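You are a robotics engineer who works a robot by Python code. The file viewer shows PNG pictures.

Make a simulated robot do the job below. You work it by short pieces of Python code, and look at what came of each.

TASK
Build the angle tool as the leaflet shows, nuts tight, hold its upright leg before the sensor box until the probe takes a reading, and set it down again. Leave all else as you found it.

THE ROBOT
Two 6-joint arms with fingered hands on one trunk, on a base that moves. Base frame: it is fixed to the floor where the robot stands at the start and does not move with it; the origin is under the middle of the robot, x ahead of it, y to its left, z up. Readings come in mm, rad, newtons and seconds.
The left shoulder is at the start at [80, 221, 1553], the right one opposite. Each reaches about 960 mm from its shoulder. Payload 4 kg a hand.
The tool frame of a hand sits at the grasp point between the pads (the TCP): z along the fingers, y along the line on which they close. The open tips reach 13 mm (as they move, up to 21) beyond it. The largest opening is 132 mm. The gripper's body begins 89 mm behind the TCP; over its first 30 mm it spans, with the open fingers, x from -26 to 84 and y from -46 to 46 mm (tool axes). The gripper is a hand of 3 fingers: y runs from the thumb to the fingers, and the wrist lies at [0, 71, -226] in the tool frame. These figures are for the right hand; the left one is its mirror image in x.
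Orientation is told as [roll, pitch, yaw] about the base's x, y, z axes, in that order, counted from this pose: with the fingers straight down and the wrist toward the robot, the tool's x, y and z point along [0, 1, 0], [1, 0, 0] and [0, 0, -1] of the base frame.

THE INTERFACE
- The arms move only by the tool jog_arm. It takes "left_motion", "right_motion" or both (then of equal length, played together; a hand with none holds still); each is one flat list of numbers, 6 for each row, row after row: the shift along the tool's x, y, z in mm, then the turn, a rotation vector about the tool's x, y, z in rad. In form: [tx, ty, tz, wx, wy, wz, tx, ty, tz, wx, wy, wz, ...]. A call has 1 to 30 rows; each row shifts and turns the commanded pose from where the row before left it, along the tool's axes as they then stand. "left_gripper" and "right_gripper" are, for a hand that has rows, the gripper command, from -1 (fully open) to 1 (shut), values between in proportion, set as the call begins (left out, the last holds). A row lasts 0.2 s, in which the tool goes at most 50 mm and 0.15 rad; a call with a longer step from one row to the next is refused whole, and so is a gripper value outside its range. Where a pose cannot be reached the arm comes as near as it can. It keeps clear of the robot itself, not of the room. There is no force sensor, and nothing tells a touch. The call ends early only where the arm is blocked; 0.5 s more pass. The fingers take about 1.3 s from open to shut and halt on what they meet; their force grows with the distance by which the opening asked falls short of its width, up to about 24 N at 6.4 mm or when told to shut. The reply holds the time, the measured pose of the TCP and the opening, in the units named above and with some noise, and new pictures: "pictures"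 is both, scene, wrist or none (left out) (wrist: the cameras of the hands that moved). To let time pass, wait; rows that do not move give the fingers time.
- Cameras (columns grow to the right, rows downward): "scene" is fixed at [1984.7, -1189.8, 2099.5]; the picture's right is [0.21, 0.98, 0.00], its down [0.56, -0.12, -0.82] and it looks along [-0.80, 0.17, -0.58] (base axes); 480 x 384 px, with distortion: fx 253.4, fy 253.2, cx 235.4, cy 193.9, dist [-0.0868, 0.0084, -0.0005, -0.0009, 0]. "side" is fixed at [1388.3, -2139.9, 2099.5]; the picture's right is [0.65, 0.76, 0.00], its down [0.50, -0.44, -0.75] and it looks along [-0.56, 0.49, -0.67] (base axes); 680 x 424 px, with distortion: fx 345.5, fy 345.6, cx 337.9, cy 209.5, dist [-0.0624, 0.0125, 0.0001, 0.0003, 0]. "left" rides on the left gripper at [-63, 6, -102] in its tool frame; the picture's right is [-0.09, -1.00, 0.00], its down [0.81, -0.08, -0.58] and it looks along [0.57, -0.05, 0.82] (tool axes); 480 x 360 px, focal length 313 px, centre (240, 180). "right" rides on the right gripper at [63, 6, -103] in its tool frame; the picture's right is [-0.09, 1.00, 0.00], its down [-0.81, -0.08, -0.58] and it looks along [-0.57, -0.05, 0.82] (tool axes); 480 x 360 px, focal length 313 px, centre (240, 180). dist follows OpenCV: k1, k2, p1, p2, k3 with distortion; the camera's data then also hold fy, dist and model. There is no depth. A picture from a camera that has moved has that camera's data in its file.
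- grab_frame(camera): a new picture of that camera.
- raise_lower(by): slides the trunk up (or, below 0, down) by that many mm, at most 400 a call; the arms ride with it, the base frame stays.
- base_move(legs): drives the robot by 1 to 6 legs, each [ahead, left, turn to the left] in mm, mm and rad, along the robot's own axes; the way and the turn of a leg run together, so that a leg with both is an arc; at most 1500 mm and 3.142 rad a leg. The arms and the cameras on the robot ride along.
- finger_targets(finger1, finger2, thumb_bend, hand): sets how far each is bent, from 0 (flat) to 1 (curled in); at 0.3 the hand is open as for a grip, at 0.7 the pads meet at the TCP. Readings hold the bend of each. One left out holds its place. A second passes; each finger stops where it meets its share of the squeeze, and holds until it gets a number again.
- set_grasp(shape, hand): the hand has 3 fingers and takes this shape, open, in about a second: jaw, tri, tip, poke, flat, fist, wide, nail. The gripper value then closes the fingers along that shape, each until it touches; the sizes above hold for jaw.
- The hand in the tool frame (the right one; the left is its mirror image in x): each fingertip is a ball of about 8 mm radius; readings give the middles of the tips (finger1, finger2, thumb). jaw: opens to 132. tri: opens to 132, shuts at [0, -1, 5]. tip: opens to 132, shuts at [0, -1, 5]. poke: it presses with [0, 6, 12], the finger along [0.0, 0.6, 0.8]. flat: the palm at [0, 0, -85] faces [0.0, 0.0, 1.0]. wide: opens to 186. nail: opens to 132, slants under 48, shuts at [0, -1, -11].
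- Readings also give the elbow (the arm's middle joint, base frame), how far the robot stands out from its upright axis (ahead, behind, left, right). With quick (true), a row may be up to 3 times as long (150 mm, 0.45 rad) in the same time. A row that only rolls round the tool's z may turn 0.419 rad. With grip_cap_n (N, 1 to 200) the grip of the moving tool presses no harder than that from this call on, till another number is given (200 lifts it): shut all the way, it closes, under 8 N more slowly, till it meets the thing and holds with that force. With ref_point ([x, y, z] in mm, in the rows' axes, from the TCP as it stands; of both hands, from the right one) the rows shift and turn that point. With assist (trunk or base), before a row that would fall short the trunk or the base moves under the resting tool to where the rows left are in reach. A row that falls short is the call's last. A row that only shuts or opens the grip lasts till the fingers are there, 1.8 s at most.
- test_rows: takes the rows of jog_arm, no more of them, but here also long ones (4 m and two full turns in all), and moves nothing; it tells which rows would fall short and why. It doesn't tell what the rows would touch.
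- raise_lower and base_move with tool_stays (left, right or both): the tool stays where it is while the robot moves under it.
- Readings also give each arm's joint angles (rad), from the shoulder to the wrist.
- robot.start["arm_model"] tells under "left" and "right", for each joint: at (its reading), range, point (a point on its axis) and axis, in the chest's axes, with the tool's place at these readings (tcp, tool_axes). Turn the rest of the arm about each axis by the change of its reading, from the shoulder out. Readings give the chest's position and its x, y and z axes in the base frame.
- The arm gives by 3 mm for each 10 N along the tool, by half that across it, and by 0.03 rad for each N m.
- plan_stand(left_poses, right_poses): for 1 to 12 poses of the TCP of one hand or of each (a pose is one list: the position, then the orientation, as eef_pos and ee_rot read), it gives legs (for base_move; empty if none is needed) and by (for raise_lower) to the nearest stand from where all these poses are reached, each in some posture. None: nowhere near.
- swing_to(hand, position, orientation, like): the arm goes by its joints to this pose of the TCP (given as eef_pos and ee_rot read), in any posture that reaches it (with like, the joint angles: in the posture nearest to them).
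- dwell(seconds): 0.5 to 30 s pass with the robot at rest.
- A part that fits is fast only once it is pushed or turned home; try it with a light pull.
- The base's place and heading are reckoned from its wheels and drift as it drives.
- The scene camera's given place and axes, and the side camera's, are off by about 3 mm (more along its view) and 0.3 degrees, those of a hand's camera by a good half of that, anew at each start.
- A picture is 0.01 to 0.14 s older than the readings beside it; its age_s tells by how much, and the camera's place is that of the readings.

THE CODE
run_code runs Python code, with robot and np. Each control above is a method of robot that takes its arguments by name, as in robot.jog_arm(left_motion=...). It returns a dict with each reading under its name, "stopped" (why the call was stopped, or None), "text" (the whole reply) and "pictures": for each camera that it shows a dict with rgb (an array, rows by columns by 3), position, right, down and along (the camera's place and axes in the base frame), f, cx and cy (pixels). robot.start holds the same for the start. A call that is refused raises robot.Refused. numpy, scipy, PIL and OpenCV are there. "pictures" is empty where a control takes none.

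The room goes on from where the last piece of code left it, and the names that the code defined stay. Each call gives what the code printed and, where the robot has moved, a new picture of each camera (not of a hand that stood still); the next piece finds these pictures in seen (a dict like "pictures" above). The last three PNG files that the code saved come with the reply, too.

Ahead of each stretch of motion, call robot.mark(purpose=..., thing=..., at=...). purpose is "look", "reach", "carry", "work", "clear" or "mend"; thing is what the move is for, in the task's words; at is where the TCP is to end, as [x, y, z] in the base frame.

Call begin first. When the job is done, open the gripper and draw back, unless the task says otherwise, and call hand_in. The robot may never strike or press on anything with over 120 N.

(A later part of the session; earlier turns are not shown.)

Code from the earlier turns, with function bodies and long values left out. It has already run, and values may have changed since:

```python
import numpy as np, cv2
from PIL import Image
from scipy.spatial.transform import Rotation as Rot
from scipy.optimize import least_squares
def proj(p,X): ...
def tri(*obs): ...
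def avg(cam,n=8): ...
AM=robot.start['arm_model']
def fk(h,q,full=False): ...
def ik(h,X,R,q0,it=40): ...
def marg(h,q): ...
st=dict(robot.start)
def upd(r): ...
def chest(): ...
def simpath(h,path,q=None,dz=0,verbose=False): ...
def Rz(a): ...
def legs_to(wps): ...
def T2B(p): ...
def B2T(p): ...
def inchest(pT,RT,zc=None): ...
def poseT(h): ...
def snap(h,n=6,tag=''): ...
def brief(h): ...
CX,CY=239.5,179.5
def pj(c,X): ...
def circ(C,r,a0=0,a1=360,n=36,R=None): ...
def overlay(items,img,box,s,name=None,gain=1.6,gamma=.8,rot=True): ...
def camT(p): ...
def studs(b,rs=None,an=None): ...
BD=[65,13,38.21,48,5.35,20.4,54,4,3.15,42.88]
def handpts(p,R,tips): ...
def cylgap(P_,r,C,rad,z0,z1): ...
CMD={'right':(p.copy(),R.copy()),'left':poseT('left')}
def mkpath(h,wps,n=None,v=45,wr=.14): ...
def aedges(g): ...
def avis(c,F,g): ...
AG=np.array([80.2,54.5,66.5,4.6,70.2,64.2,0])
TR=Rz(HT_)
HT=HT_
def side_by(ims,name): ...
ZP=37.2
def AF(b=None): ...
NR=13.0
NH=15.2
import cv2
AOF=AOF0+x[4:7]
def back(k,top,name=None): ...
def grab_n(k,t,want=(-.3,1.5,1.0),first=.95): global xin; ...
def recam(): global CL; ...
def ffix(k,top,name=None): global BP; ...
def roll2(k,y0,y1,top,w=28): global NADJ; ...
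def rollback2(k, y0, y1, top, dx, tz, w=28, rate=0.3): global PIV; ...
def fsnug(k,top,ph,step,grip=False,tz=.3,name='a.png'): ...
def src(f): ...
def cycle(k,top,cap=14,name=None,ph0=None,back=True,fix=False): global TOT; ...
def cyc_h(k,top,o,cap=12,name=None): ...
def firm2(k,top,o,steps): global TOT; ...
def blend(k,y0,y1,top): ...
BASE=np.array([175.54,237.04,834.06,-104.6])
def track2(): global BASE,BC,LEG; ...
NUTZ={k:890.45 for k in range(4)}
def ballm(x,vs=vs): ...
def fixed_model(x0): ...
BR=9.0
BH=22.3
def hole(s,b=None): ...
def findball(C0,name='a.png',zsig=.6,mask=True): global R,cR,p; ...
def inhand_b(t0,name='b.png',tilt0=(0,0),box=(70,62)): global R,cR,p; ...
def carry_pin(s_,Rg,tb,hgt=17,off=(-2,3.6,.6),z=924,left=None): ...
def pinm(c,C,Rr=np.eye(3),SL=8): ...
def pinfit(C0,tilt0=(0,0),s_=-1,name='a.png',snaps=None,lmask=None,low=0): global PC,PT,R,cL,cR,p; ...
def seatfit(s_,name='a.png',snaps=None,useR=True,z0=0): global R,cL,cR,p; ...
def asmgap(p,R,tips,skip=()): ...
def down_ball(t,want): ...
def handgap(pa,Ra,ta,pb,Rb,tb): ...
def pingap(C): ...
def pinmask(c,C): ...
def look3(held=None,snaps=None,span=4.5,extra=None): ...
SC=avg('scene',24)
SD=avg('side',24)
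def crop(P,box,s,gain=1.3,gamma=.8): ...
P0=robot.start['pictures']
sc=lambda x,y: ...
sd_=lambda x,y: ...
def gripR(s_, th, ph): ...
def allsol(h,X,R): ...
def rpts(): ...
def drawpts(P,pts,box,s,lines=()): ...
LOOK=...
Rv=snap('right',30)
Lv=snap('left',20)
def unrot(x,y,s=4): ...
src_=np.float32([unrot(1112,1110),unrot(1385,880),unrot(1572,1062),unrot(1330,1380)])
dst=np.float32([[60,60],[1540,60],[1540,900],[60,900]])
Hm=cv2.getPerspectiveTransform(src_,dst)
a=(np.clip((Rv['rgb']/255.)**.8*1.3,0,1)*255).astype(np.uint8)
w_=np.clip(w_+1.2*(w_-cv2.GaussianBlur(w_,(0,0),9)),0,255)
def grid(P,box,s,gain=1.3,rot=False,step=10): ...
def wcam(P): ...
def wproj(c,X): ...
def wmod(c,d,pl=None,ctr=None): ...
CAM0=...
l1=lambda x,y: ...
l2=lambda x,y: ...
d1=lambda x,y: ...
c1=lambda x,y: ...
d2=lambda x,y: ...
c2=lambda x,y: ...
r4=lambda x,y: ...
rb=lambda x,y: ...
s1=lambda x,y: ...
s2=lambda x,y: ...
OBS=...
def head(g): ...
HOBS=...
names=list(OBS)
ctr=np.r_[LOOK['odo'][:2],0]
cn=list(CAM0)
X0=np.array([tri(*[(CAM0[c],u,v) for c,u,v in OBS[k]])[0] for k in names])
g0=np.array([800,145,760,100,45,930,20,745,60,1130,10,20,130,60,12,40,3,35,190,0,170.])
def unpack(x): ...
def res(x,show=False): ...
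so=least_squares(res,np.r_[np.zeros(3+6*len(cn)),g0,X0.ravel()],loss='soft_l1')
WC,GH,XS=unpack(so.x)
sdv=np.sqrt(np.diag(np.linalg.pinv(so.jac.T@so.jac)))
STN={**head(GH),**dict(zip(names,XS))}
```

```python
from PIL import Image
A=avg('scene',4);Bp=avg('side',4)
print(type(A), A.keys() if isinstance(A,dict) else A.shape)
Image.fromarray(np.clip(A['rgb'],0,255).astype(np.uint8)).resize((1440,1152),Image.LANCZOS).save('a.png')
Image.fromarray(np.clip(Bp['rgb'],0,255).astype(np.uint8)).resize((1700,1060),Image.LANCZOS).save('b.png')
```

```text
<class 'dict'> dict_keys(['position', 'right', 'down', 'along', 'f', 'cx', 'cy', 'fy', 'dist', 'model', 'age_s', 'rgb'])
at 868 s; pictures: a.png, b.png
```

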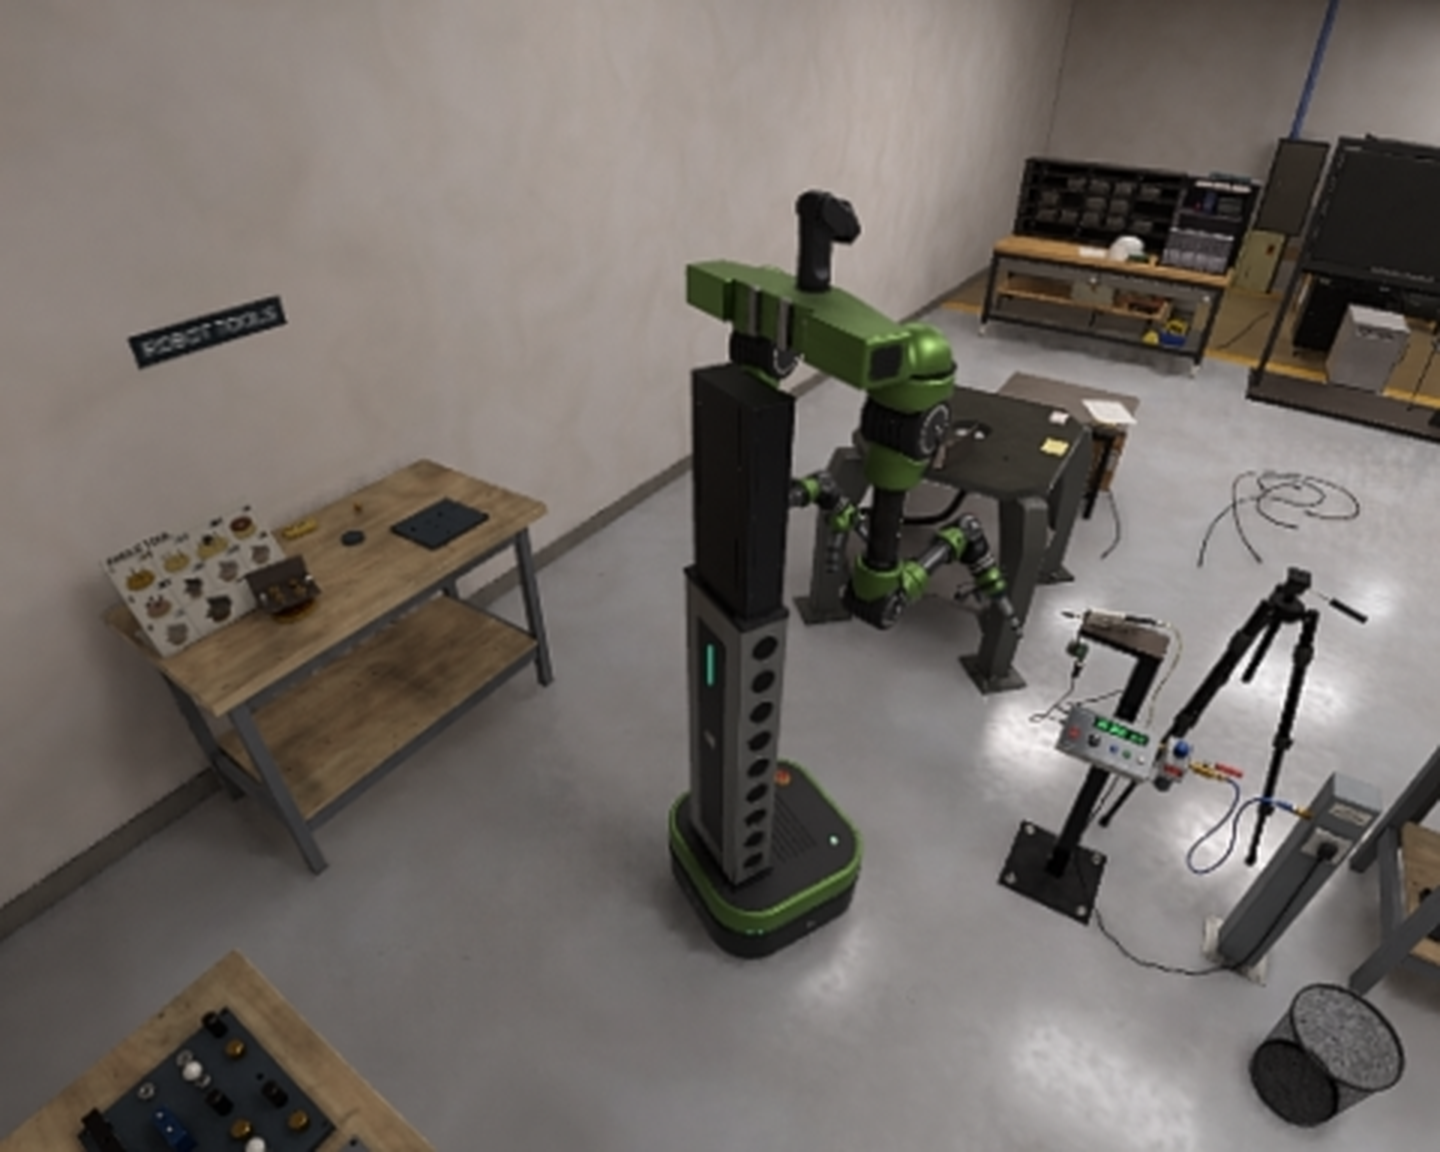

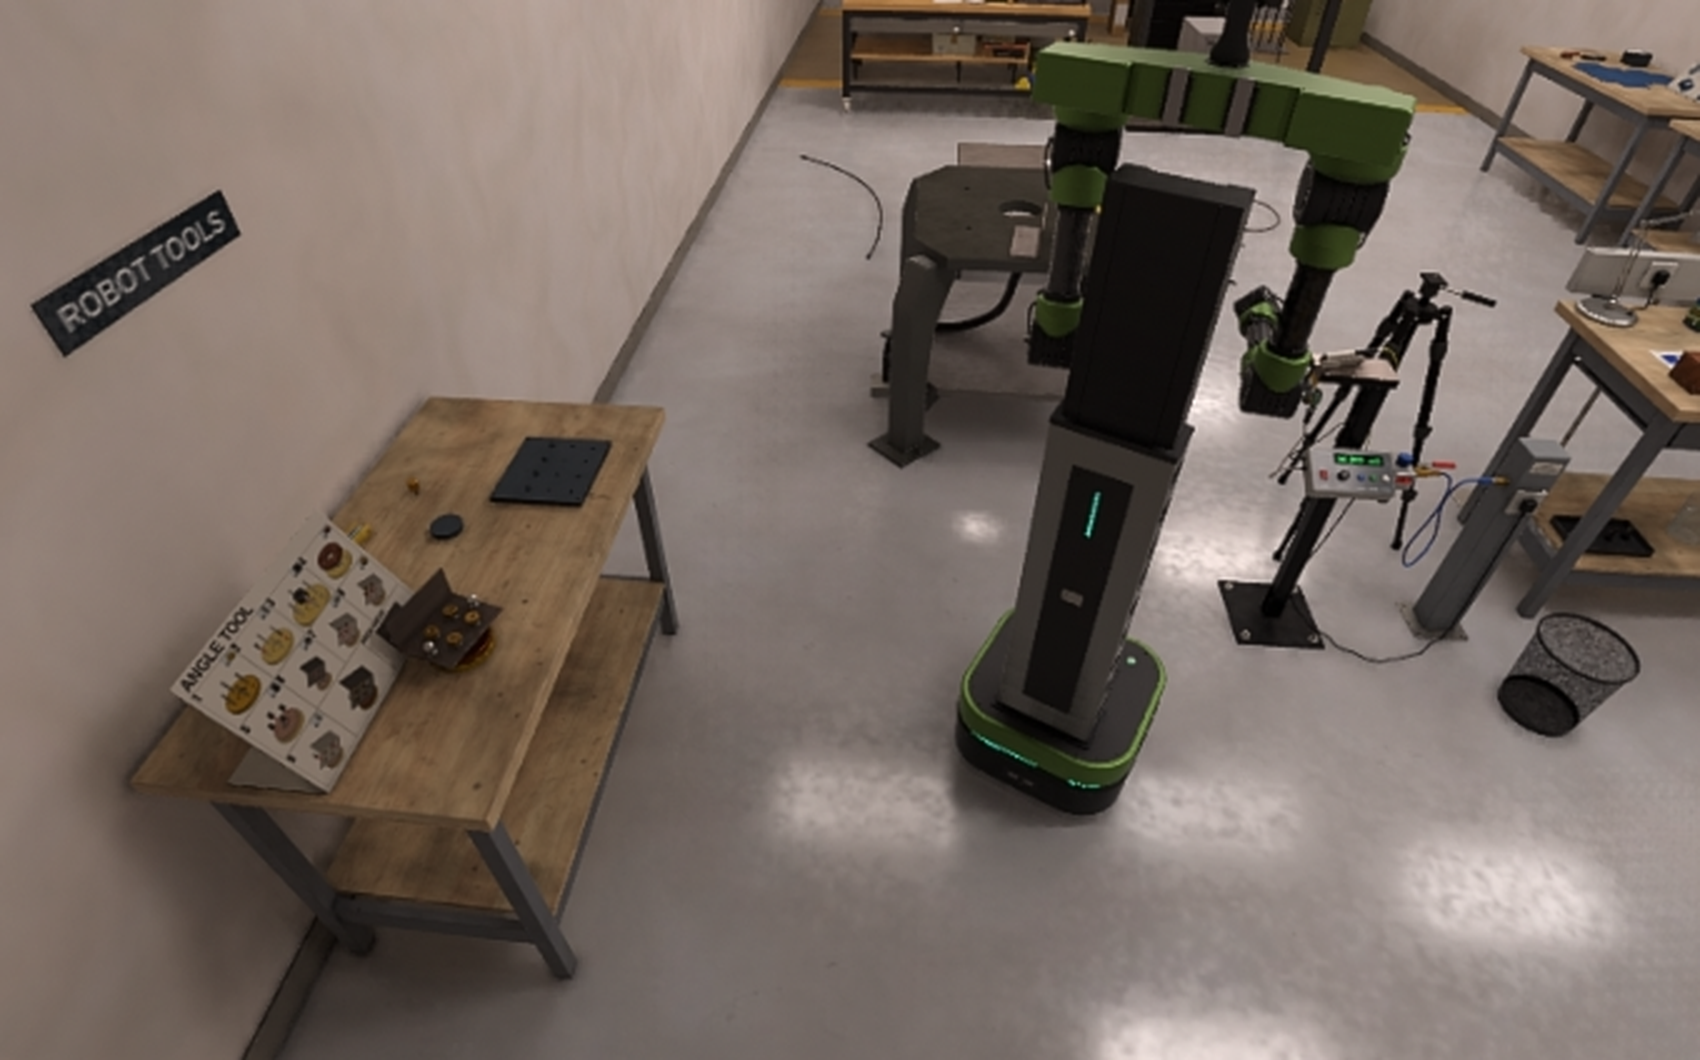

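```python
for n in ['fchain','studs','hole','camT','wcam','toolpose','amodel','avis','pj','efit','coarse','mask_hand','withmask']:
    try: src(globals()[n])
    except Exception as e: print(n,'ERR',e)
print('BD',BD,'AG',AG,'AOF',AOF,'ZP',ZP,'BASE',BASE,'NUTZ',NUTZ,NR,NH,BH,BR)
C_,F_=AF()
print([ (F_.T@(s-C_)).round(1) for s in studs(BASE)],[(F_.T@(hole(s)-C_)).round(1) for s in (-1,1)])
print(AM['right']['range'],AM['left']['range'])
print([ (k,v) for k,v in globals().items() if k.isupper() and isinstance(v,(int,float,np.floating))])
```

```text
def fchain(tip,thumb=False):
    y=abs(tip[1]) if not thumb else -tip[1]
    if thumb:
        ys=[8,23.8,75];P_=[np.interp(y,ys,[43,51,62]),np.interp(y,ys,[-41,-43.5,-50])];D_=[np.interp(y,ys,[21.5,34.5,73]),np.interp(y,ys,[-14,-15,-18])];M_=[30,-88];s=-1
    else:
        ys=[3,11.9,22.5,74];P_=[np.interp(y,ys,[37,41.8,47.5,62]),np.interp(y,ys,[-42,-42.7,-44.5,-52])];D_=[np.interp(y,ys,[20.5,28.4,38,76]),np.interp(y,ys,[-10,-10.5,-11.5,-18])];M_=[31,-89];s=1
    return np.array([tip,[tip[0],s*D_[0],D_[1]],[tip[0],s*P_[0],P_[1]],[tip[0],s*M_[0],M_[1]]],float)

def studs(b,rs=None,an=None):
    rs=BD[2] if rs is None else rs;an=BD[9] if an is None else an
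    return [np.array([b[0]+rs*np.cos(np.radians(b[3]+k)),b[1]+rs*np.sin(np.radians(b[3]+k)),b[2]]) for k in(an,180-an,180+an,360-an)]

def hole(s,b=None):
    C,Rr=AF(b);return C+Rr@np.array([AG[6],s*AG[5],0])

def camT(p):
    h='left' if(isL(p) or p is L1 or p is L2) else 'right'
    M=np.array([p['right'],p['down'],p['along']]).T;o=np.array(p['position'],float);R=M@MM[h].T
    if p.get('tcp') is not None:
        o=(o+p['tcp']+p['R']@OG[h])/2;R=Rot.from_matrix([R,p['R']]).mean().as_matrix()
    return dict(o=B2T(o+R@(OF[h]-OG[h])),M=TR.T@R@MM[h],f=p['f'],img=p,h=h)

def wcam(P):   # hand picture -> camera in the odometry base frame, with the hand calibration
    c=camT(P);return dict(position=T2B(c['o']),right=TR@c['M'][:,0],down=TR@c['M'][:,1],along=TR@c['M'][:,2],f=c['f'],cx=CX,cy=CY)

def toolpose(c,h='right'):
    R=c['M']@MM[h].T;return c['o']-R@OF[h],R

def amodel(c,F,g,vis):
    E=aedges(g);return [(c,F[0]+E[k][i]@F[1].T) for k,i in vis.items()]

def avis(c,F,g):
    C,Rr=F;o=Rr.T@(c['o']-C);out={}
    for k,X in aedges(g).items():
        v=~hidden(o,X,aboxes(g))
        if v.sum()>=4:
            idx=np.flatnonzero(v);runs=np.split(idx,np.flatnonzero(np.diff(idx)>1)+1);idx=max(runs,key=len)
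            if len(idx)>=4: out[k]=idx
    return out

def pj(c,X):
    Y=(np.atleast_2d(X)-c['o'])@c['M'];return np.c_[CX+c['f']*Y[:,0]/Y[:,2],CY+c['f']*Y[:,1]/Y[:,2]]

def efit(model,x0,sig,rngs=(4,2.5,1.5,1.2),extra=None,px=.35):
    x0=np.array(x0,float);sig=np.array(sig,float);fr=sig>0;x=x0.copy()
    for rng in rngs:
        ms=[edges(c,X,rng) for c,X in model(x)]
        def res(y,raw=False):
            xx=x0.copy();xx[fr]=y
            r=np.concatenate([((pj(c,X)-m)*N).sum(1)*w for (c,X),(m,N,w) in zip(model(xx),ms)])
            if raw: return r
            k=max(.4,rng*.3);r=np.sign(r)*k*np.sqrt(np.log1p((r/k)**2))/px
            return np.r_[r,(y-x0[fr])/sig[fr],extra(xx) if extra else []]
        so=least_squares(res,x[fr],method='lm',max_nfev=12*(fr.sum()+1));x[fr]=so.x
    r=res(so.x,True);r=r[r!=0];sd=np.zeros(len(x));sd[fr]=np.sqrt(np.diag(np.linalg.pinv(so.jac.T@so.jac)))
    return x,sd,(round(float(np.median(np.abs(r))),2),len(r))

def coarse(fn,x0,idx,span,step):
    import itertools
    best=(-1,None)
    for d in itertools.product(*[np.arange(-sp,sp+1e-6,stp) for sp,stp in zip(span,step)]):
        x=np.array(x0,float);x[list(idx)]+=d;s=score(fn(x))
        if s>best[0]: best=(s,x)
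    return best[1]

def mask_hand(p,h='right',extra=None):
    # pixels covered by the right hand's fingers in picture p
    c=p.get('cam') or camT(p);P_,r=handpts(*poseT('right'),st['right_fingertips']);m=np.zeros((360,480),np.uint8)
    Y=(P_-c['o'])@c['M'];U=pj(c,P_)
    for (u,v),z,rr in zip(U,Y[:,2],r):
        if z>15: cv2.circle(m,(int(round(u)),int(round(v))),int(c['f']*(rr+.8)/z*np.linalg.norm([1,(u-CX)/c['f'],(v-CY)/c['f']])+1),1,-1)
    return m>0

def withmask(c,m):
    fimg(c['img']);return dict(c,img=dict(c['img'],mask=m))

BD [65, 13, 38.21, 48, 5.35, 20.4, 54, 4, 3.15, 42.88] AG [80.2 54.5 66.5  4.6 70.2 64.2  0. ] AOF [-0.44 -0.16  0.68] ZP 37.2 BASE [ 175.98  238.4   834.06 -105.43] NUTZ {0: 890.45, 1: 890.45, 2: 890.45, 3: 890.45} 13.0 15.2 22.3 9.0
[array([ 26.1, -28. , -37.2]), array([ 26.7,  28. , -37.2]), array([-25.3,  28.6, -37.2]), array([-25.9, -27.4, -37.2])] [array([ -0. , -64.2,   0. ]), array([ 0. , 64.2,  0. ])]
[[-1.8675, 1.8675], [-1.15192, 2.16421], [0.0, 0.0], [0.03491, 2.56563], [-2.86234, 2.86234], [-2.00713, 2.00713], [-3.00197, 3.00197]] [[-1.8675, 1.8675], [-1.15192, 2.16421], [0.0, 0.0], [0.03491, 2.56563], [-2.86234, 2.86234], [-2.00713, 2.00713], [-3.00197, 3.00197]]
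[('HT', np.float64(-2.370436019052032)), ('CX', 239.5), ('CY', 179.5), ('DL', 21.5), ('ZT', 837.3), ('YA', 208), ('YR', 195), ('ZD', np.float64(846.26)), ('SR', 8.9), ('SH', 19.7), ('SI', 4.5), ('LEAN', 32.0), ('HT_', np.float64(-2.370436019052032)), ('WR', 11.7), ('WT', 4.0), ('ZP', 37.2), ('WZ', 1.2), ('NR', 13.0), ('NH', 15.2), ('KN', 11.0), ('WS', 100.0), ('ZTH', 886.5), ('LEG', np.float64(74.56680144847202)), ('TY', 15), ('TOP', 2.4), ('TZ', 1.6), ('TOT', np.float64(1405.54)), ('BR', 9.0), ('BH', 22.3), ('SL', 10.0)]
at 868 s; pictures: none, as the robot has not moved
```

```python
def gripR2(s_,th,ph,k=1.):
    # as gripR, rolled so that the closing line has no part along v (k=1)
    R=gripR(s_,th,ph);z=R[:,2];y=np.cross(z,[1,0,0]);y/=np.linalg.norm(y)
    if y@R[:,1]<0: y=-y
    R2=np.c_[np.cross(y,z),y,z]
    return R@Rot.from_rotvec(k*Rot.from_matrix(R.T@R2).as_rotvec()).as_matrix()
q0={'right':np.array([0.16,0,0,0.98,1.73,-1.34,0.97]),'left':np.array([0.34,-0.06,0,1.22,1.64,-1.5,1.16])}
# chest frame: x ahead, y left, z up. chest is ~ -3 behind the robot's middle
for zc in (1500,1420,1340):
  for D in (480,530,580):
    for th in (35,42):
      row=[]
      for ph in (0,8,16,25):
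        o=[]
        for h,s_ in(('right',-1),('left',1)):
            X=np.array([D,s_*62,869-zc]);q,ok=ik(h,X,gripR2(s_,th,ph),q0[h],80);o.append('%5.2f'%(marg(h,q) if ok else -9))
        row.append('/'.join(o))
      print(zc,D,th,row)
for h,s_ in(('right',-1),('left',1)):
    print(h,[q.round(2) for q in allsol(h,np.array([530,s_*62,869-1450]),gripR2(s_,38,8))], st[h+'_joint angles'])
```

```text
1500 480 35 [' 0.25/ 0.25', ' 0.32/ 0.32', ' 0.40/ 0.40', ' 0.51/ 0.51']
1500 480 42 [' 0.32/ 0.32', ' 0.39/ 0.39', ' 0.47/ 0.47', ' 0.56/ 0.56']
1500 530 35 ['-9.00/-9.00', ' 0.34/ 0.34', ' 0.42/ 0.42', ' 0.52/ 0.52']
1500 530 42 [' 0.35/ 0.35', ' 0.41/ 0.41', ' 0.49/ 0.49', ' 0.58/ 0.58']
1500 580 35 ['-9.00/-9.00', '-9.00/-9.00', '-9.00/-9.00', ' 0.52/ 0.52']
1500 580 42 ['-9.00/-9.00', ' 0.20/ 0.21', ' 0.50/ 0.50', ' 0.59/ 0.59']
1420 480 35 [' 0.26/ 0.26', ' 0.34/ 0.34', ' 0.43/ 0.43', ' 0.53/ 0.53']
1420 480 42 [' 0.30/ 0.30', ' 0.38/ 0.38', ' 0.46/ 0.46', ' 0.56/ 0.56']
1420 530 35 [' 0.27/ 0.27', ' 0.35/ 0.36', ' 0.44/ 0.44', ' 0.55/ 0.55']
1420 530 42 [' 0.32/ 0.32', ' 0.40/ 0.40', ' 0.48/ 0.48', ' 0.57/ 0.57']
1420 580 35 [' 0.28/ 0.28', ' 0.36/ 0.36', ' 0.45/ 0.45', ' 0.56/ 0.56']
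1420 580 42 [' 0.34/ 0.34', ' 0.41/ 0.41', ' 0.49/ 0.49', ' 0.59/ 0.59']
1340 480 35 [' 0.28/ 0.28', ' 0.36/ 0.36', ' 0.44/ 0.45', ' 0.55/ 0.55']
1340 480 42 [' 0.30/ 0.30', ' 0.37/ 0.37', ' 0.45/ 0.45', ' 0.54/ 0.54']
1340 530 35 [' 0.29/ 0.29', ' 0.37/ 0.37', ' 0.46/ 0.46', ' 0.57/ 0.57']
1340 530 42 [' 0.31/ 0.31', ' 0.39/ 0.39', ' 0.47/ 0.47', ' 0.56/ 0.56']
1340 580 35 [' 0.30/ 0.30', ' 0.39/ 0.39', ' 0.48/ 0.48', ' 0.59/ 0.59']
1340 580 42 [' 0.33/ 0.33', ' 0.40/ 0.40', ' 0.48/ 0.48', ' 0.57/ 0.57']
right [array([ 0.14,  0.22,  0.  ,  1.03, -1.56,  1.63, -1.95]), array([ 0.14,  0.22,  0.  ,  1.03,  1.58, -1.63,  1.19])] [-0.283, -0.134, 0.0, 1.822, -0.845, -1.658, -0.96]
left [array([ 0.14,  0.22,  0.  ,  1.03,  1.58, -1.63,  1.19]), array([ 0.14,  0.22,  0.  ,  1.03, -1.56,  1.63, -1.95])] [0.321, -0.354, 0.0, 1.845, 0.696, -0.983, 2.745]
at 868 s; pictures: none, as the robot has not moved
```

```python
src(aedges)
def tipsw2(w): return [[12,w/2+8,5],[-12,w/2+8,5],[0,-w/2-8,4]]
def gpose(s_,th,ph,v,u,out=0,up=0,b=None):
    C,F=AF(b);R=F@gripR(s_,th,ph);h=R[:,2]*[1,1,0];h/=np.linalg.norm(h)
    G=C+F@np.array([v,s_*u,-2.3]);return G-R[:,2]*4.5-h*out+[0,0,up],R
def allgap(p,R,tips,s_):
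    g=asmgap(p,R,tips);P_,r=handpts(p,R,tips);C,F=AF()
    H_=hole(s_);g['shank']=cylgap(P_,r,H_,4,H_[2]-10,H_[2]-4.6).min()
    g['disc']=cylgap(P_,r,BASE[:3],48,834,847).min();g['base']=cylgap(P_,r,BASE[:3],65,821.4,834).min();g['table']=(P_[:,2]-r).min()-821.4
    g['spacer']=min(cylgap(P_,r,s,9,846,867).min() for s in studs(BASE))
    ks=[k for k in g if k[0]=='s' and k[1].isdigit()];g['nut']=min(g.pop(k) for k in ks);g.pop('p%d'%-s_)
    return {k:round(float(v),1) for k,v in g.items()}
for th,ph,v,u in((30,22,33,63),(27,22,33,64),(27,18,31,64),(25,20,32,64)):
    print(th,ph,v,u)
    for w in(26,20.6/np.cos(np.radians(th))-16):
        p,R=gpose(-1,th,ph,v,u);print('  w',round(w,1),allgap(p,R,tipsw2(w),-1))
    C,F=AF();print('  tips',[(F.T@(p+R@np.array(t)-C)).round(1) for t in tipsw2(w)])
    for zc,D in((1470,545),(1440,545)):
        q,ok=ik('right',np.array([D,-u,871-zc]),gripR(-1,th,ph),q0['right'],80);x,r,pp,aa=fk('right',q,True);print('  ',zc,D,ok,q.round(2),round(marg('right',q),2),'wrist',(pp[4]+[0,0,zc]).round(0),'elbow',(pp[2]+[0,0,zc]).round(0))
print('j7 axis in tool',r.T@aa[5],'j6',r.T@aa[4], 'pts',[(r.T@(k-x)).round(0) for k in pp[3:]])
```

```text
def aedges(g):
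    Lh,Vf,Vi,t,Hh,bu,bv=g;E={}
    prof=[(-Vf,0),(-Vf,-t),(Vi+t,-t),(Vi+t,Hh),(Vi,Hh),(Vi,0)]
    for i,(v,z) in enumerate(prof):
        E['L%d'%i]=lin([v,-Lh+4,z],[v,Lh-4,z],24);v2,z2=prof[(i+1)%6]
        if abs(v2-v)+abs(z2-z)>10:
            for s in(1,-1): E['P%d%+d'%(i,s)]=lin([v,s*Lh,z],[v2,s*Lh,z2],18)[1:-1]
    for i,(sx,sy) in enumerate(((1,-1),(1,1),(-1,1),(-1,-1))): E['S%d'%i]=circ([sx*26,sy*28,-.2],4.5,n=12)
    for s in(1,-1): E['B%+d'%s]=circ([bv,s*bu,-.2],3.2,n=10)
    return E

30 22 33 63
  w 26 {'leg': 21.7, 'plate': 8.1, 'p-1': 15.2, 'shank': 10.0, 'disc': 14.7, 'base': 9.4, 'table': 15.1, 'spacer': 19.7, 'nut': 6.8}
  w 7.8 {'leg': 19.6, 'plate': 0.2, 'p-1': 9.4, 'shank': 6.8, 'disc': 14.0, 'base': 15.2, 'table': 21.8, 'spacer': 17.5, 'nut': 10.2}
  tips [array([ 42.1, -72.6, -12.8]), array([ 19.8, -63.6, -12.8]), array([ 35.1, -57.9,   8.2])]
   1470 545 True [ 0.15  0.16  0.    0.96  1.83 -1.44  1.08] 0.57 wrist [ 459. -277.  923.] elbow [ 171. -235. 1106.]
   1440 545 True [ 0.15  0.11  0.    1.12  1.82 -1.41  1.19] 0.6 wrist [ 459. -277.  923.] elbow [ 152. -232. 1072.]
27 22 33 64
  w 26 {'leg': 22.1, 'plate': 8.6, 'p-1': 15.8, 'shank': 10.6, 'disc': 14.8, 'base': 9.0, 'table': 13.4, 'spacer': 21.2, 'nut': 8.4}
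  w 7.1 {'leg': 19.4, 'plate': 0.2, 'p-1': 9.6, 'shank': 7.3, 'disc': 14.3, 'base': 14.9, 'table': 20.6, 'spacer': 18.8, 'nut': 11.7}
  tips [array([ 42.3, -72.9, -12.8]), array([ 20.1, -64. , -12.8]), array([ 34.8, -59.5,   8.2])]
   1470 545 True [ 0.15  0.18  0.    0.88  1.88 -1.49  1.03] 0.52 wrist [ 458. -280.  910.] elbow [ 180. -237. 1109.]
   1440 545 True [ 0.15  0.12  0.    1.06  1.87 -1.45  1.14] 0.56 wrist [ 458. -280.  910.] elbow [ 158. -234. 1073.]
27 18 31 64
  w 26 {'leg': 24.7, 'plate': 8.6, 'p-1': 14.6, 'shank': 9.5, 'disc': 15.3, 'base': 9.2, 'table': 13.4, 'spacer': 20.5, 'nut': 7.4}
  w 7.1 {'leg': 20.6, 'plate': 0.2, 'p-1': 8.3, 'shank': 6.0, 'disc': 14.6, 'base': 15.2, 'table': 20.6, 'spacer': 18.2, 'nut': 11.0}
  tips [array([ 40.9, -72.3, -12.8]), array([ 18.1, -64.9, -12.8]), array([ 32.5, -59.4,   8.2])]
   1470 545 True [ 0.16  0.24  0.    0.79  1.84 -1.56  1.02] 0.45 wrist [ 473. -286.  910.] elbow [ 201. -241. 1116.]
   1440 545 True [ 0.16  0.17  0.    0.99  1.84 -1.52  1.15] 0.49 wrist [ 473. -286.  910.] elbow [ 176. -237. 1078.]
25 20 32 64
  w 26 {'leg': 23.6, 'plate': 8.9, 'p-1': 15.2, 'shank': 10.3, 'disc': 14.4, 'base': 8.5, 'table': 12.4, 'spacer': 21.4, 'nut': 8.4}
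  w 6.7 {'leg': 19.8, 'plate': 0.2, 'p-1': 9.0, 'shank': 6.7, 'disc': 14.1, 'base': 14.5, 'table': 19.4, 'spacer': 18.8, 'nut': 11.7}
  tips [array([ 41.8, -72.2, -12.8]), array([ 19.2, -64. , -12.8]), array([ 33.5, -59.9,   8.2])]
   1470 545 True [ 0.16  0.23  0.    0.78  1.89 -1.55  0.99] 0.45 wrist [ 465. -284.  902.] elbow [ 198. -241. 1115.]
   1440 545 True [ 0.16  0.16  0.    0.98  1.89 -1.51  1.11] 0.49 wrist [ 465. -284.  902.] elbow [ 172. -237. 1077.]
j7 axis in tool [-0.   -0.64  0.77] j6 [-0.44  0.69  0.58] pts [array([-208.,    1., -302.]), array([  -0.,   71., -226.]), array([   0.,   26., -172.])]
at 868 s; pictures: none, as the robot has not moved
```

```python
C,F=AF();hd=np.arctan2(F[1,0],F[0,0]);G=C+F@np.array([33,0,0]);e=np.array([np.cos(hd),np.sin(hd),0])
Pf=G-e*545+[0,8,0];P1=Pf-e*140
H=(HT+hd)%(2*np.pi)
print(Pf,P1,np.degrees(hd),H)
L=legs_to([(*T2B(P1)[:2],H),(*T2B(Pf)[:2],H)]);print(L)
robot.mark(purpose='reach',thing='angle tool',at=[float(x) for x in T2B(G)])
r=upd(robot.base_move(legs=L));print(r['text'][:600])
for h in('left','right'): CMD[h]=poseT(h);brief(h)
print(st['robot x, y, heading'],B2T(st['robot x, y, heading'][:2]+[0]))
```

```text
[-319.58  376.63  871.26] [-454.96  412.28  871.26] -14.753722351816352 3.6552482561632775
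[[-364.1115242873229, 988.7953059419425, 1.7972482561632774], [140.00000000000006, 8.662832343831185e-14, 0.0]]
time: 875.0
left_eef_pos: [326.5, -2094.0, 952.1]
left_ee_rot: [0.471, 0.0, 0.571]
left_grip_width: 131.9
left_shape: jaw
left_bend: [0.3, 0.3, 0.3]
left_fingertips: [[-11.8, 74.0, 5.2], [11.8, 74.1, 5.1], [0.1, -75.2, 3.1]]
left_joint angles: [0.321, -0.354, 0.0, 1.845, 0.696, -0.983, 2.745]
left_elbow: [653.3, -1872.2, 1219.9]
right_eef_pos: [11.3, -1796.4, 1011.0]
right_ee_rot: [-0.491, 0.012, -1.235]
right_grip_width: 131.8
right_shape: jaw
right_bend: [0.3, 0.3, 0.3]
right_fingertips: [[11.8, 74.3, 4.4], [-12.4, 74.6, 6.0], [-0.4, -75.1, 3.9]]
right_joint angles: [-0.283, -0.133, 0.0, 1.8
left T [ 79.77 508.19 952.1 ] rpy [ 26.99  -0.   168.53] w 131.9 q [ 0.32 -0.35  1.84  0.7  -0.98  2.75] tips [[-11.8, 74.0, 5.2], [11.8, 74.1, 5.1], [0.1, -75.2, 3.1]] zc 1584.0 t 875.0
right T [  98.38   75.09 1011.  ] rpy [-28.13   0.69  65.06] w 131.8 q [-0.28 -0.13  1.82 -0.84 -1.66 -0.96] tips [[11.8, 74.3, 4.4], [-12.4, 74.6, 6.0], [-0.4, -75.1, 3.9]] zc 1584.0 t 875.0
[543.1, -1719.4, -2.567] [-336.64  390.52    0.  ]
at 875 s; pictures: scene, right, left, side
```

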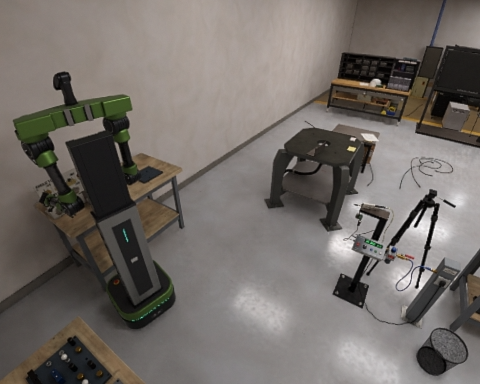

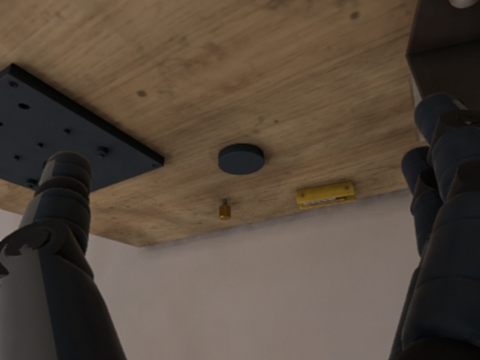

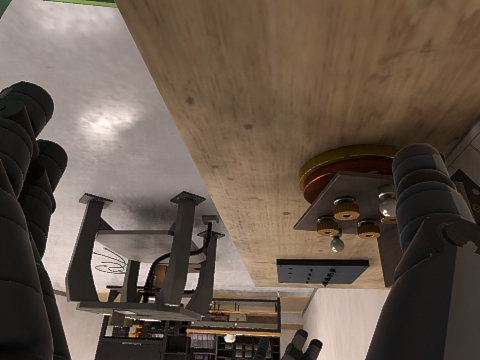

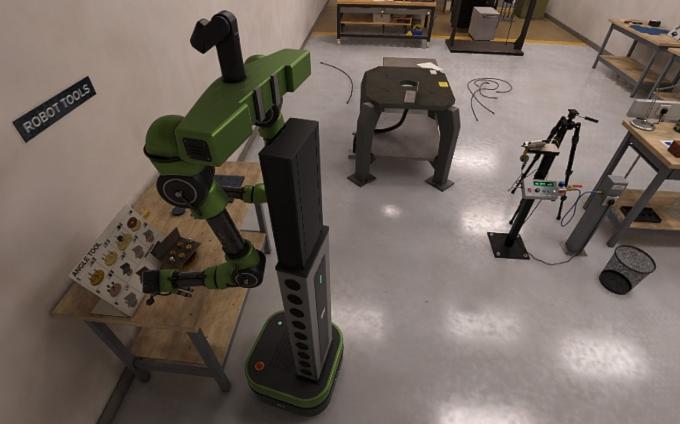

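```python
Rv,Lv=snap('right',8),snap('left',8);cR,cL=camT(Rv),camT(Lv)
def allpts(c,b=None):
    F=AF(b);E=aedges(AG);vis=avis(c,F,AG);o=[(c,F[0]+E[k][i]@F[1].T) for k,i in vis.items() if k[0] not in 'SB']
    return o
def balls(b=None): return [hole(s,b)+[0,0,BH] for s in(-1,1)]
def show2(cs,b,name,boxes=((0,0,480,360),(0,0,480,360)),s=2):
    ims=[]
    for c,bx in zip(cs,boxes):
        it=allpts(c,b)+[(c,np.array(balls(b)))]+[(c,circ(np.array(b[:3]),65,n=40))]
        ims.append(overlay(it,c['img'],bx,s))
    side_by(ims,name)
show2((cL,cR),BASE,'a.png')
side_by([crop(Lv,(270,120,480,300),5,1.8),crop(Rv,(380,0,480,180),5,2.2)],'b.png')
```

```text
at 875 s; pictures: a.png, b.png
```

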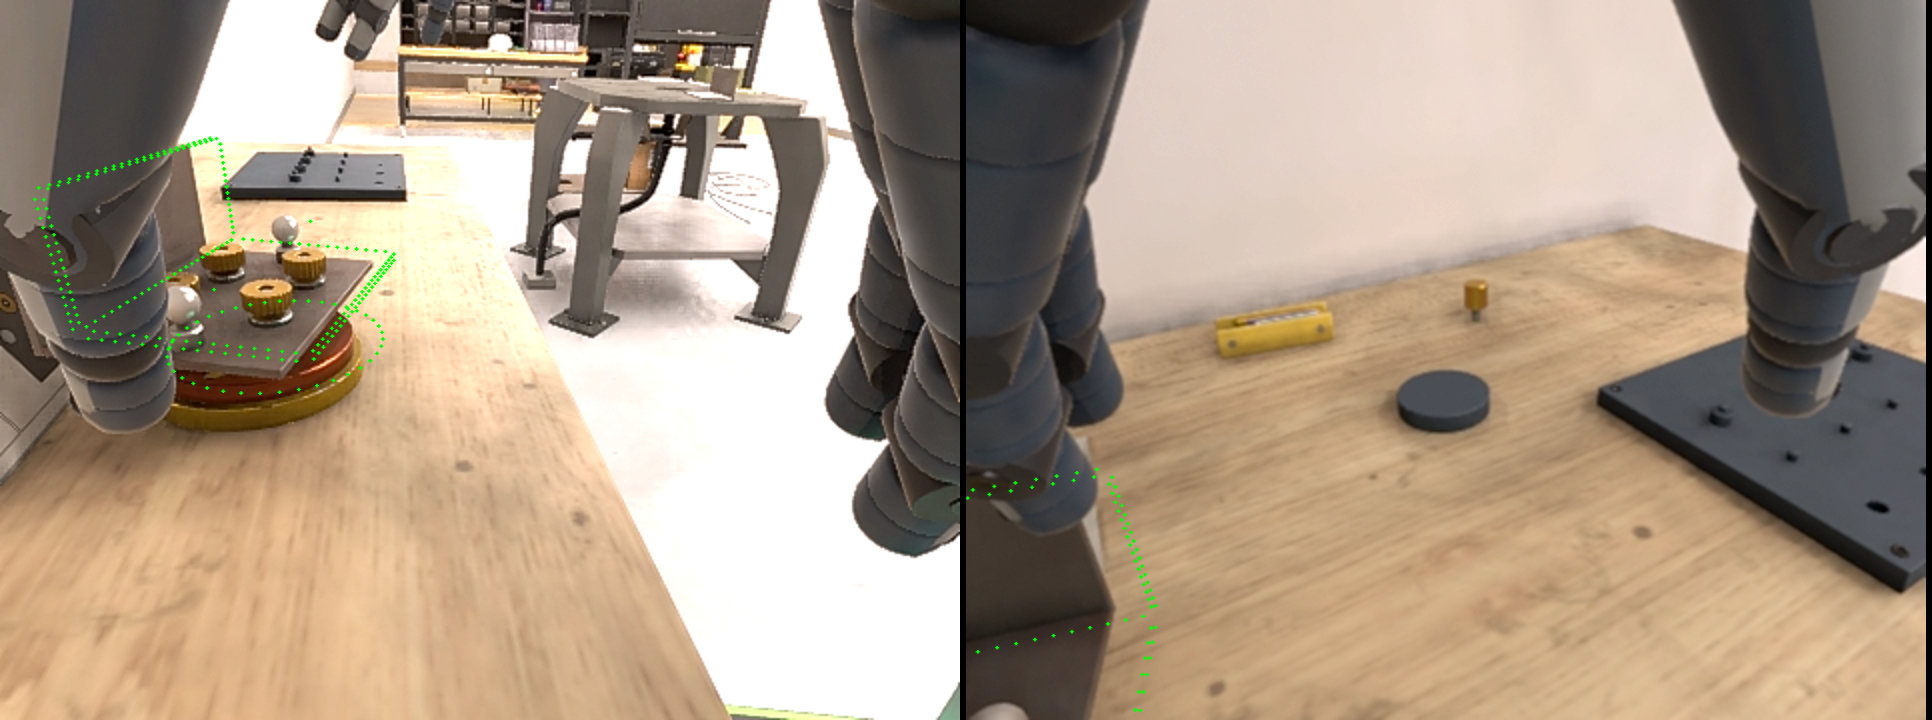

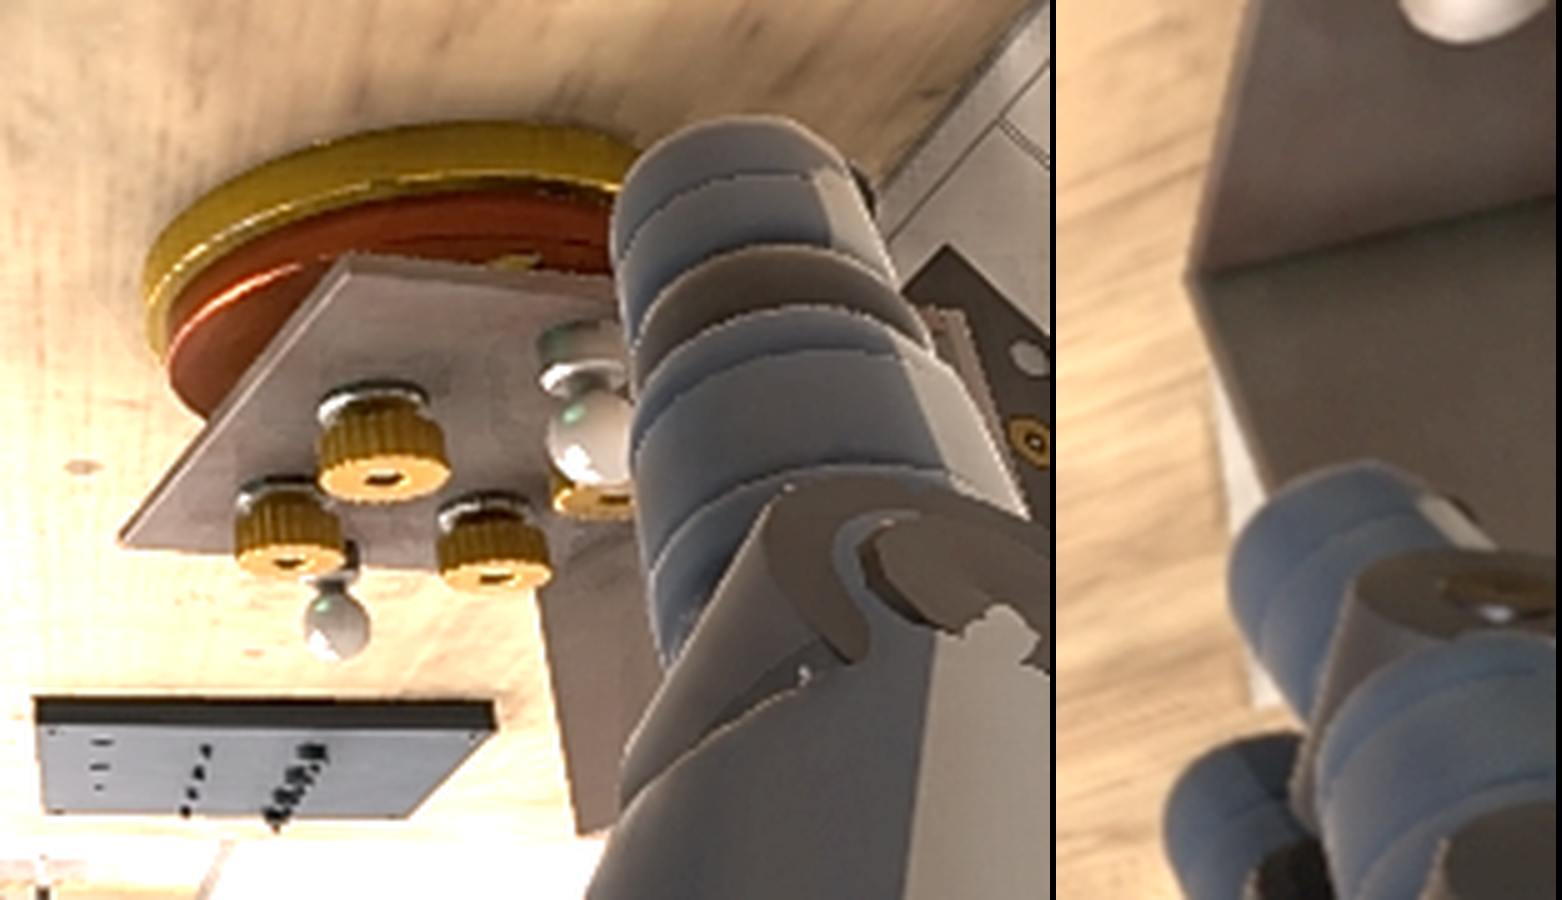

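```python
BASE0=BASE.copy()
def loc(b,X):
    C,F=AF(b);return C+np.atleast_2d(X)@F.T
obsL=[((-54.5,80.2,0),(352,265)),((-54.5,-80.2,0),(122,545)),((0,-64.2,BH),(337,628)),((-25.3,28.6,19.2),(383,480)),((-25.9,-27.4,19.2),(289,563)),((26.1,-28,19.2),(493,578)),((66.5,-80.2,70.2),(577,836))]
obsR=[((66.5,-80.2,0),(1200-1056,272))]
def res(x):
    b=np.array([x[0],x[1],x[3],x[2]])
    r=[pj(cL,loc(b,X))[0]-(np.array(u)/5+[270,120]-.5) for X,u in obsL]+[pj(cR,loc(b,X))[0]-(np.array(u)/5+[380,0]-.5) for X,u in obsR]
    return np.r_[np.concatenate(r),(x[3]-BASE0[2])/1.]
so=least_squares(res,[BASE[0],BASE[1],BASE[3],BASE[2]]);print(so.x,so.fun.round(1))
b=np.array([so.x[0],so.x[1],so.x[3],so.x[2]])
it=allpts(cL,b)+[(cL,np.array(balls(b)))]+[(cL,circ(np.array(b[:3]),65,n=60))]+[(cL,circ(np.r_[b[:2],b[2]+12.2],r_,n=60)) for r_ in(58,)]
side_by([overlay(it,Lv,(270,120,480,300),6),overlay(allpts(cR,b),Rv,(380,0,480,180),6)],'a.png')
```

```text
[ 188.95  254.28 -104.46  832.51] [-1.   0.5 -1.7  0.3 -0.4 -0.6  1.7 -0.4  0.3 -0.3  0.2  0.3 -0.6  0.9  0.5  1.1 -1.5]
at 875 s; pictures: a.png
```

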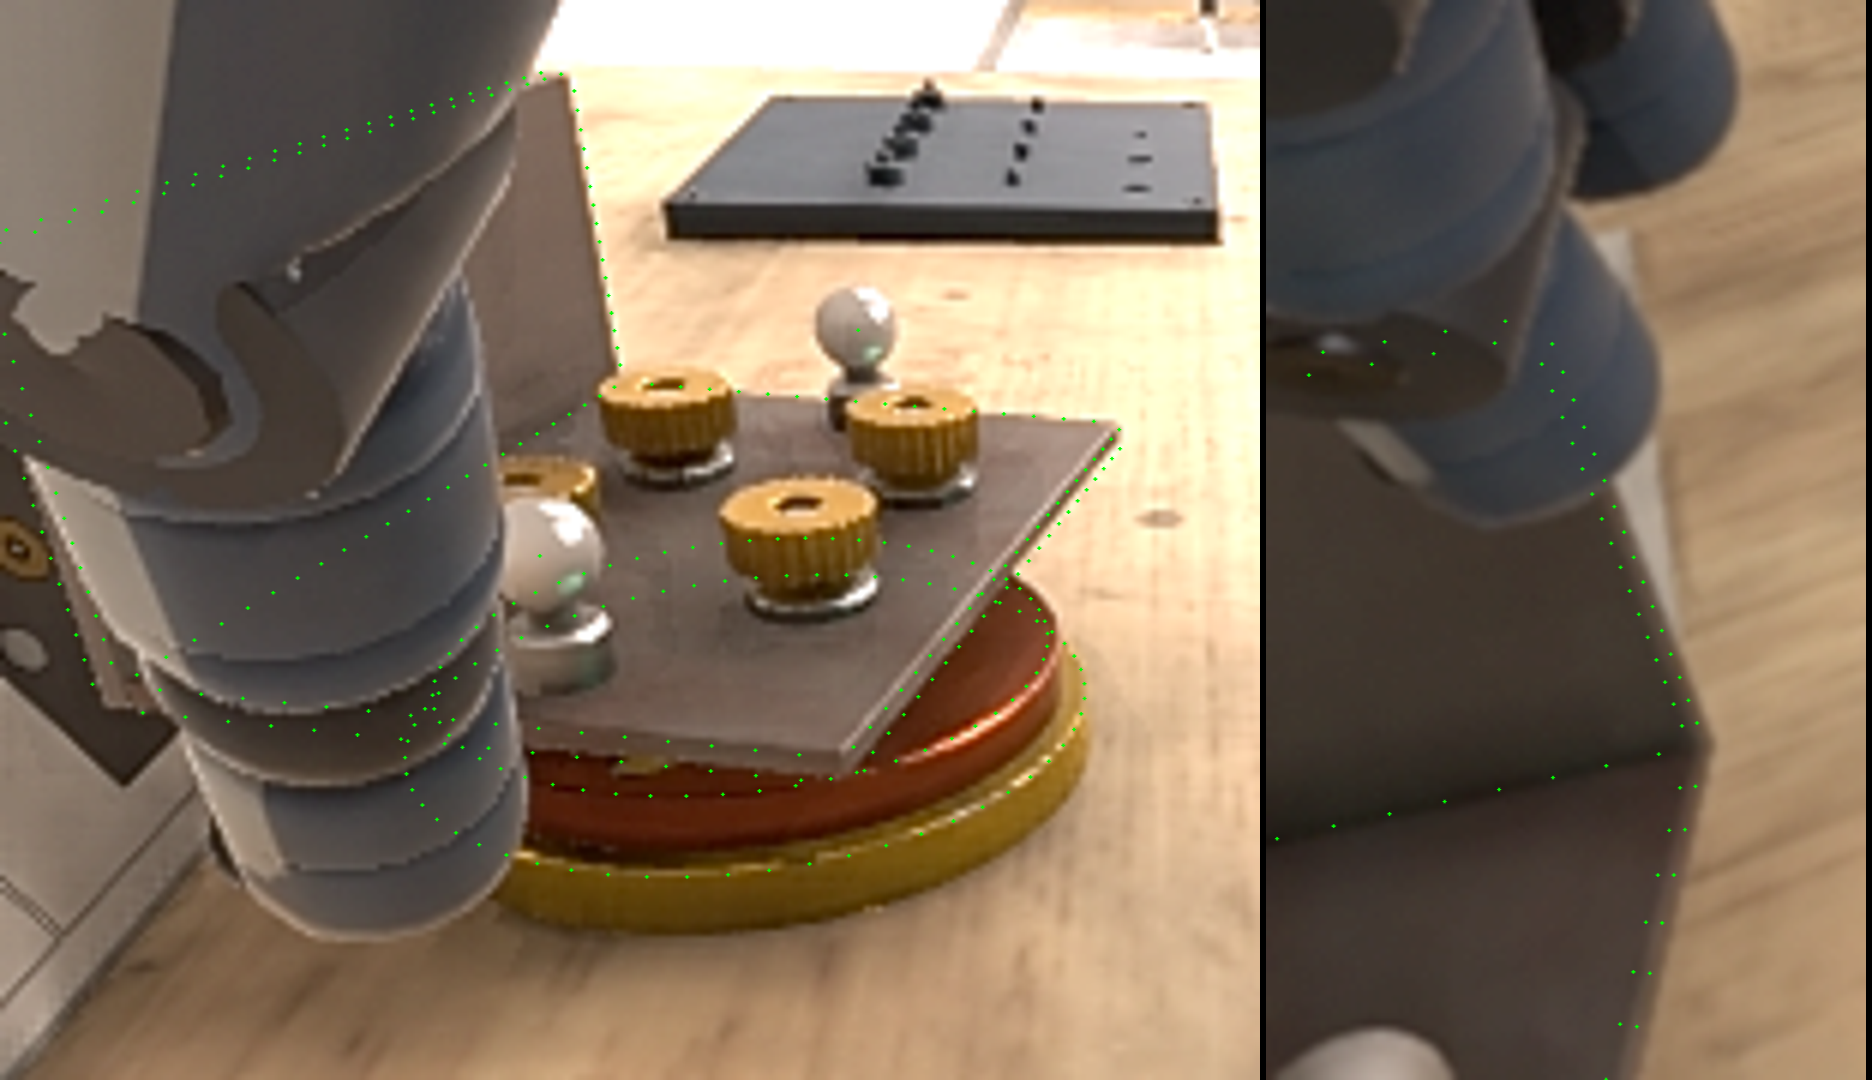

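```python
BASE=np.array([b[0],b[1],833.5,b[3]]);BC=BASE[:3].copy();LEG=BASE[3]+180
DZ0=BASE[2]-834.06
NUTZ={k:890.45+DZ0 for k in range(4)}
def allgap(p,R,tips,s_):
    g=asmgap(p,R,tips);P_,r=handpts(p,R,tips);C,F=AF();z=BASE[2]
    H_=hole(s_);g['shank']=cylgap(P_,r,H_,3.5,H_[2]-10,H_[2]-4.6).min()
    g['disc']=cylgap(P_,r,BASE[:3],60,z,z+12.3).min();g['base']=cylgap(P_,r,BASE[:3],65,z-12.6,z).min();g['table']=(P_[:,2]-r).min()-(z-12.6)
    ks=[k for k in g if k[0]=='s' and k[1].isdigit()];g['nut']=min(g.pop(k) for k in ks);g.pop('p%d'%-s_)
    return {k:round(float(v),1) for k,v in g.items()}
TH,PH,GV,GU=31,22,32.5,63.5
for w in(24,20,20.6/np.cos(np.radians(TH))-16):
    p,R=gpose(-1,TH,PH,GV,GU);print('  w',round(w,1),allgap(p,R,tipsw2(w),-1))
SG={'right':-1,'left':1}
UP=144
tg={h:gpose(SG[h],TH,PH,GV,GU,40,UP) for h in SG}
c,Cc=chest()
for h in SG:
    for out in(40,0):
        X,R=inchest(*gpose(SG[h],TH,PH,GV,GU,out,UP));q,ok=ik(h,X,R,q0[h],80);print(h,out,X.round(0),q.round(2),ok,round(marg(h,q),2))
    path=mkpath(h,[tg[h]]);ms,q=simpath(h,[(T2B(a),TR@b_) for a,b_ in path]);print(len(path),[float(m) for m in ms],q.round(2))
    X,R=inchest(*tg[h]);qe,ok=ik(h,X,R,q0[h],80);qs=np.array(st[h+'_joint angles'])
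    for t in np.linspace(0,1,9):
        x,r,pp,aa=fk(h,qs+(qe-qs)*t,True);print('   ',round(t,2),B2T(c+Cc@x).round(0),(TR.T@Cc@r)[:,2].round(2),'wrist',B2T(c+Cc@pp[4]).round(0))
```

```text
w 24 {'leg': 22.3, 'plate': 7.1, 'p-1': 14.1, 'shank': 9.5, 'disc': 3.8, 'base': 10.4, 'table': 16.3, 'nut': 7.2}
  w 20 {'leg': 22.7, 'plate': 5.4, 'p-1': 12.7, 'shank': 8.7, 'disc': 3.9, 'base': 11.7, 'table': 17.7, 'nut': 8.0}
  w 8.0 {'leg': 20.1, 'plate': 0.3, 'p-1': 9.0, 'shank': 6.9, 'disc': 6.1, 'base': 15.5, 'table': 22.1, 'nut': 10.3}
right 40 [ 549. -136. -568.] [ 0.32  0.13  0.    1.11  1.76 -1.52  1.23] True 0.49
right 0 [ 566. -100. -568.] [ 0.22  0.15  0.    1.08  1.79 -1.43  1.2 ] True 0.58
20 [0.47, 0.59, 0.72, 0.74, 0.75, 0.77, 0.79, 0.78, 0.78, 0.34, -0.44, -0.89, -1.11, -1.25, -1.35, -1.42, -1.49, -1.55, -1.61, -1.67] [ 0.32  0.13  0.    1.11 -4.53 -1.52  1.23]
    0.0 [  96.   76. 1013.] [ 0.43 -0.21 -0.88] wrist [  30.  187. 1210.]
    0.12 [112. 102. 973.] [ 0.5  -0.04 -0.87] wrist [  43.  162. 1191.]
    0.25 [126. 124. 947.] [ 0.56  0.06 -0.83] wrist [  53.  136. 1172.]
    0.38 [136. 139. 932.] [ 0.59  0.11 -0.8 ] wrist [  60.  108. 1153.]
    0.5 [145. 149. 925.] [ 0.59  0.14 -0.8 ] wrist [  64.   79. 1135.]
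    0.62 [152. 157. 926.] [ 0.55  0.21 -0.81] wrist [  64.   50. 1118.]
    0.75 [159. 163. 940.] [ 0.5   0.34 -0.8 ] wrist [  61.   20. 1101.]
    0.88 [168. 163. 969.] [ 0.48  0.52 -0.71] wrist [  55.   -9. 1085.]
    1.0 [ 179.  149. 1015.] [ 0.5   0.7  -0.52] wrist [  45.  -37. 1070.]
left 40 [ 558.   72. -568.] [ 0.17  0.17  0.    1.05  1.78 -1.46  1.2 ] True 0.54
left 0 [ 572.   34. -568.] [ 0.07  0.2   0.    1.01  1.81 -1.38  1.17] True 0.63
11 [0.4, 0.55, 0.71, 0.86, 0.93, 0.93, 0.87, 0.8, 0.72, 0.64, 0.54] [ 0.17  0.17  0.    1.05  1.78 -1.46  1.2 ]
    0.0 [ 77. 508. 953.] [-0.08 -0.44 -0.89] wrist [  26.  622. 1154.]
    0.12 [ 86. 489. 944.] [-0.13 -0.46 -0.88] wrist [  49.  619. 1138.]
    0.25 [ 98. 470. 939.] [-0.15 -0.49 -0.86] wrist [  71.  616. 1123.]
    0.38 [114. 450. 939.] [-0.14 -0.53 -0.84] wrist [  93.  612. 1110.]
    0.5 [132. 430. 943.] [-0.12 -0.57 -0.81] wrist [ 115.  607. 1098.]
    0.62 [153. 409. 952.] [-0.08 -0.64 -0.77] wrist [ 136.  601. 1089.]
    0.75 [176. 388. 968.] [-0.03 -0.71 -0.71] wrist [ 157.  594. 1081.]
    0.88 [202. 368. 988.] [ 0.04 -0.78 -0.62] wrist [ 177.  587. 1075.]
    1.0 [ 229.  351. 1015.] [ 0.12 -0.85 -0.52] wrist [ 196.  579. 1070.]
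at 875 s; pictures: none, as the robot has not moved
```

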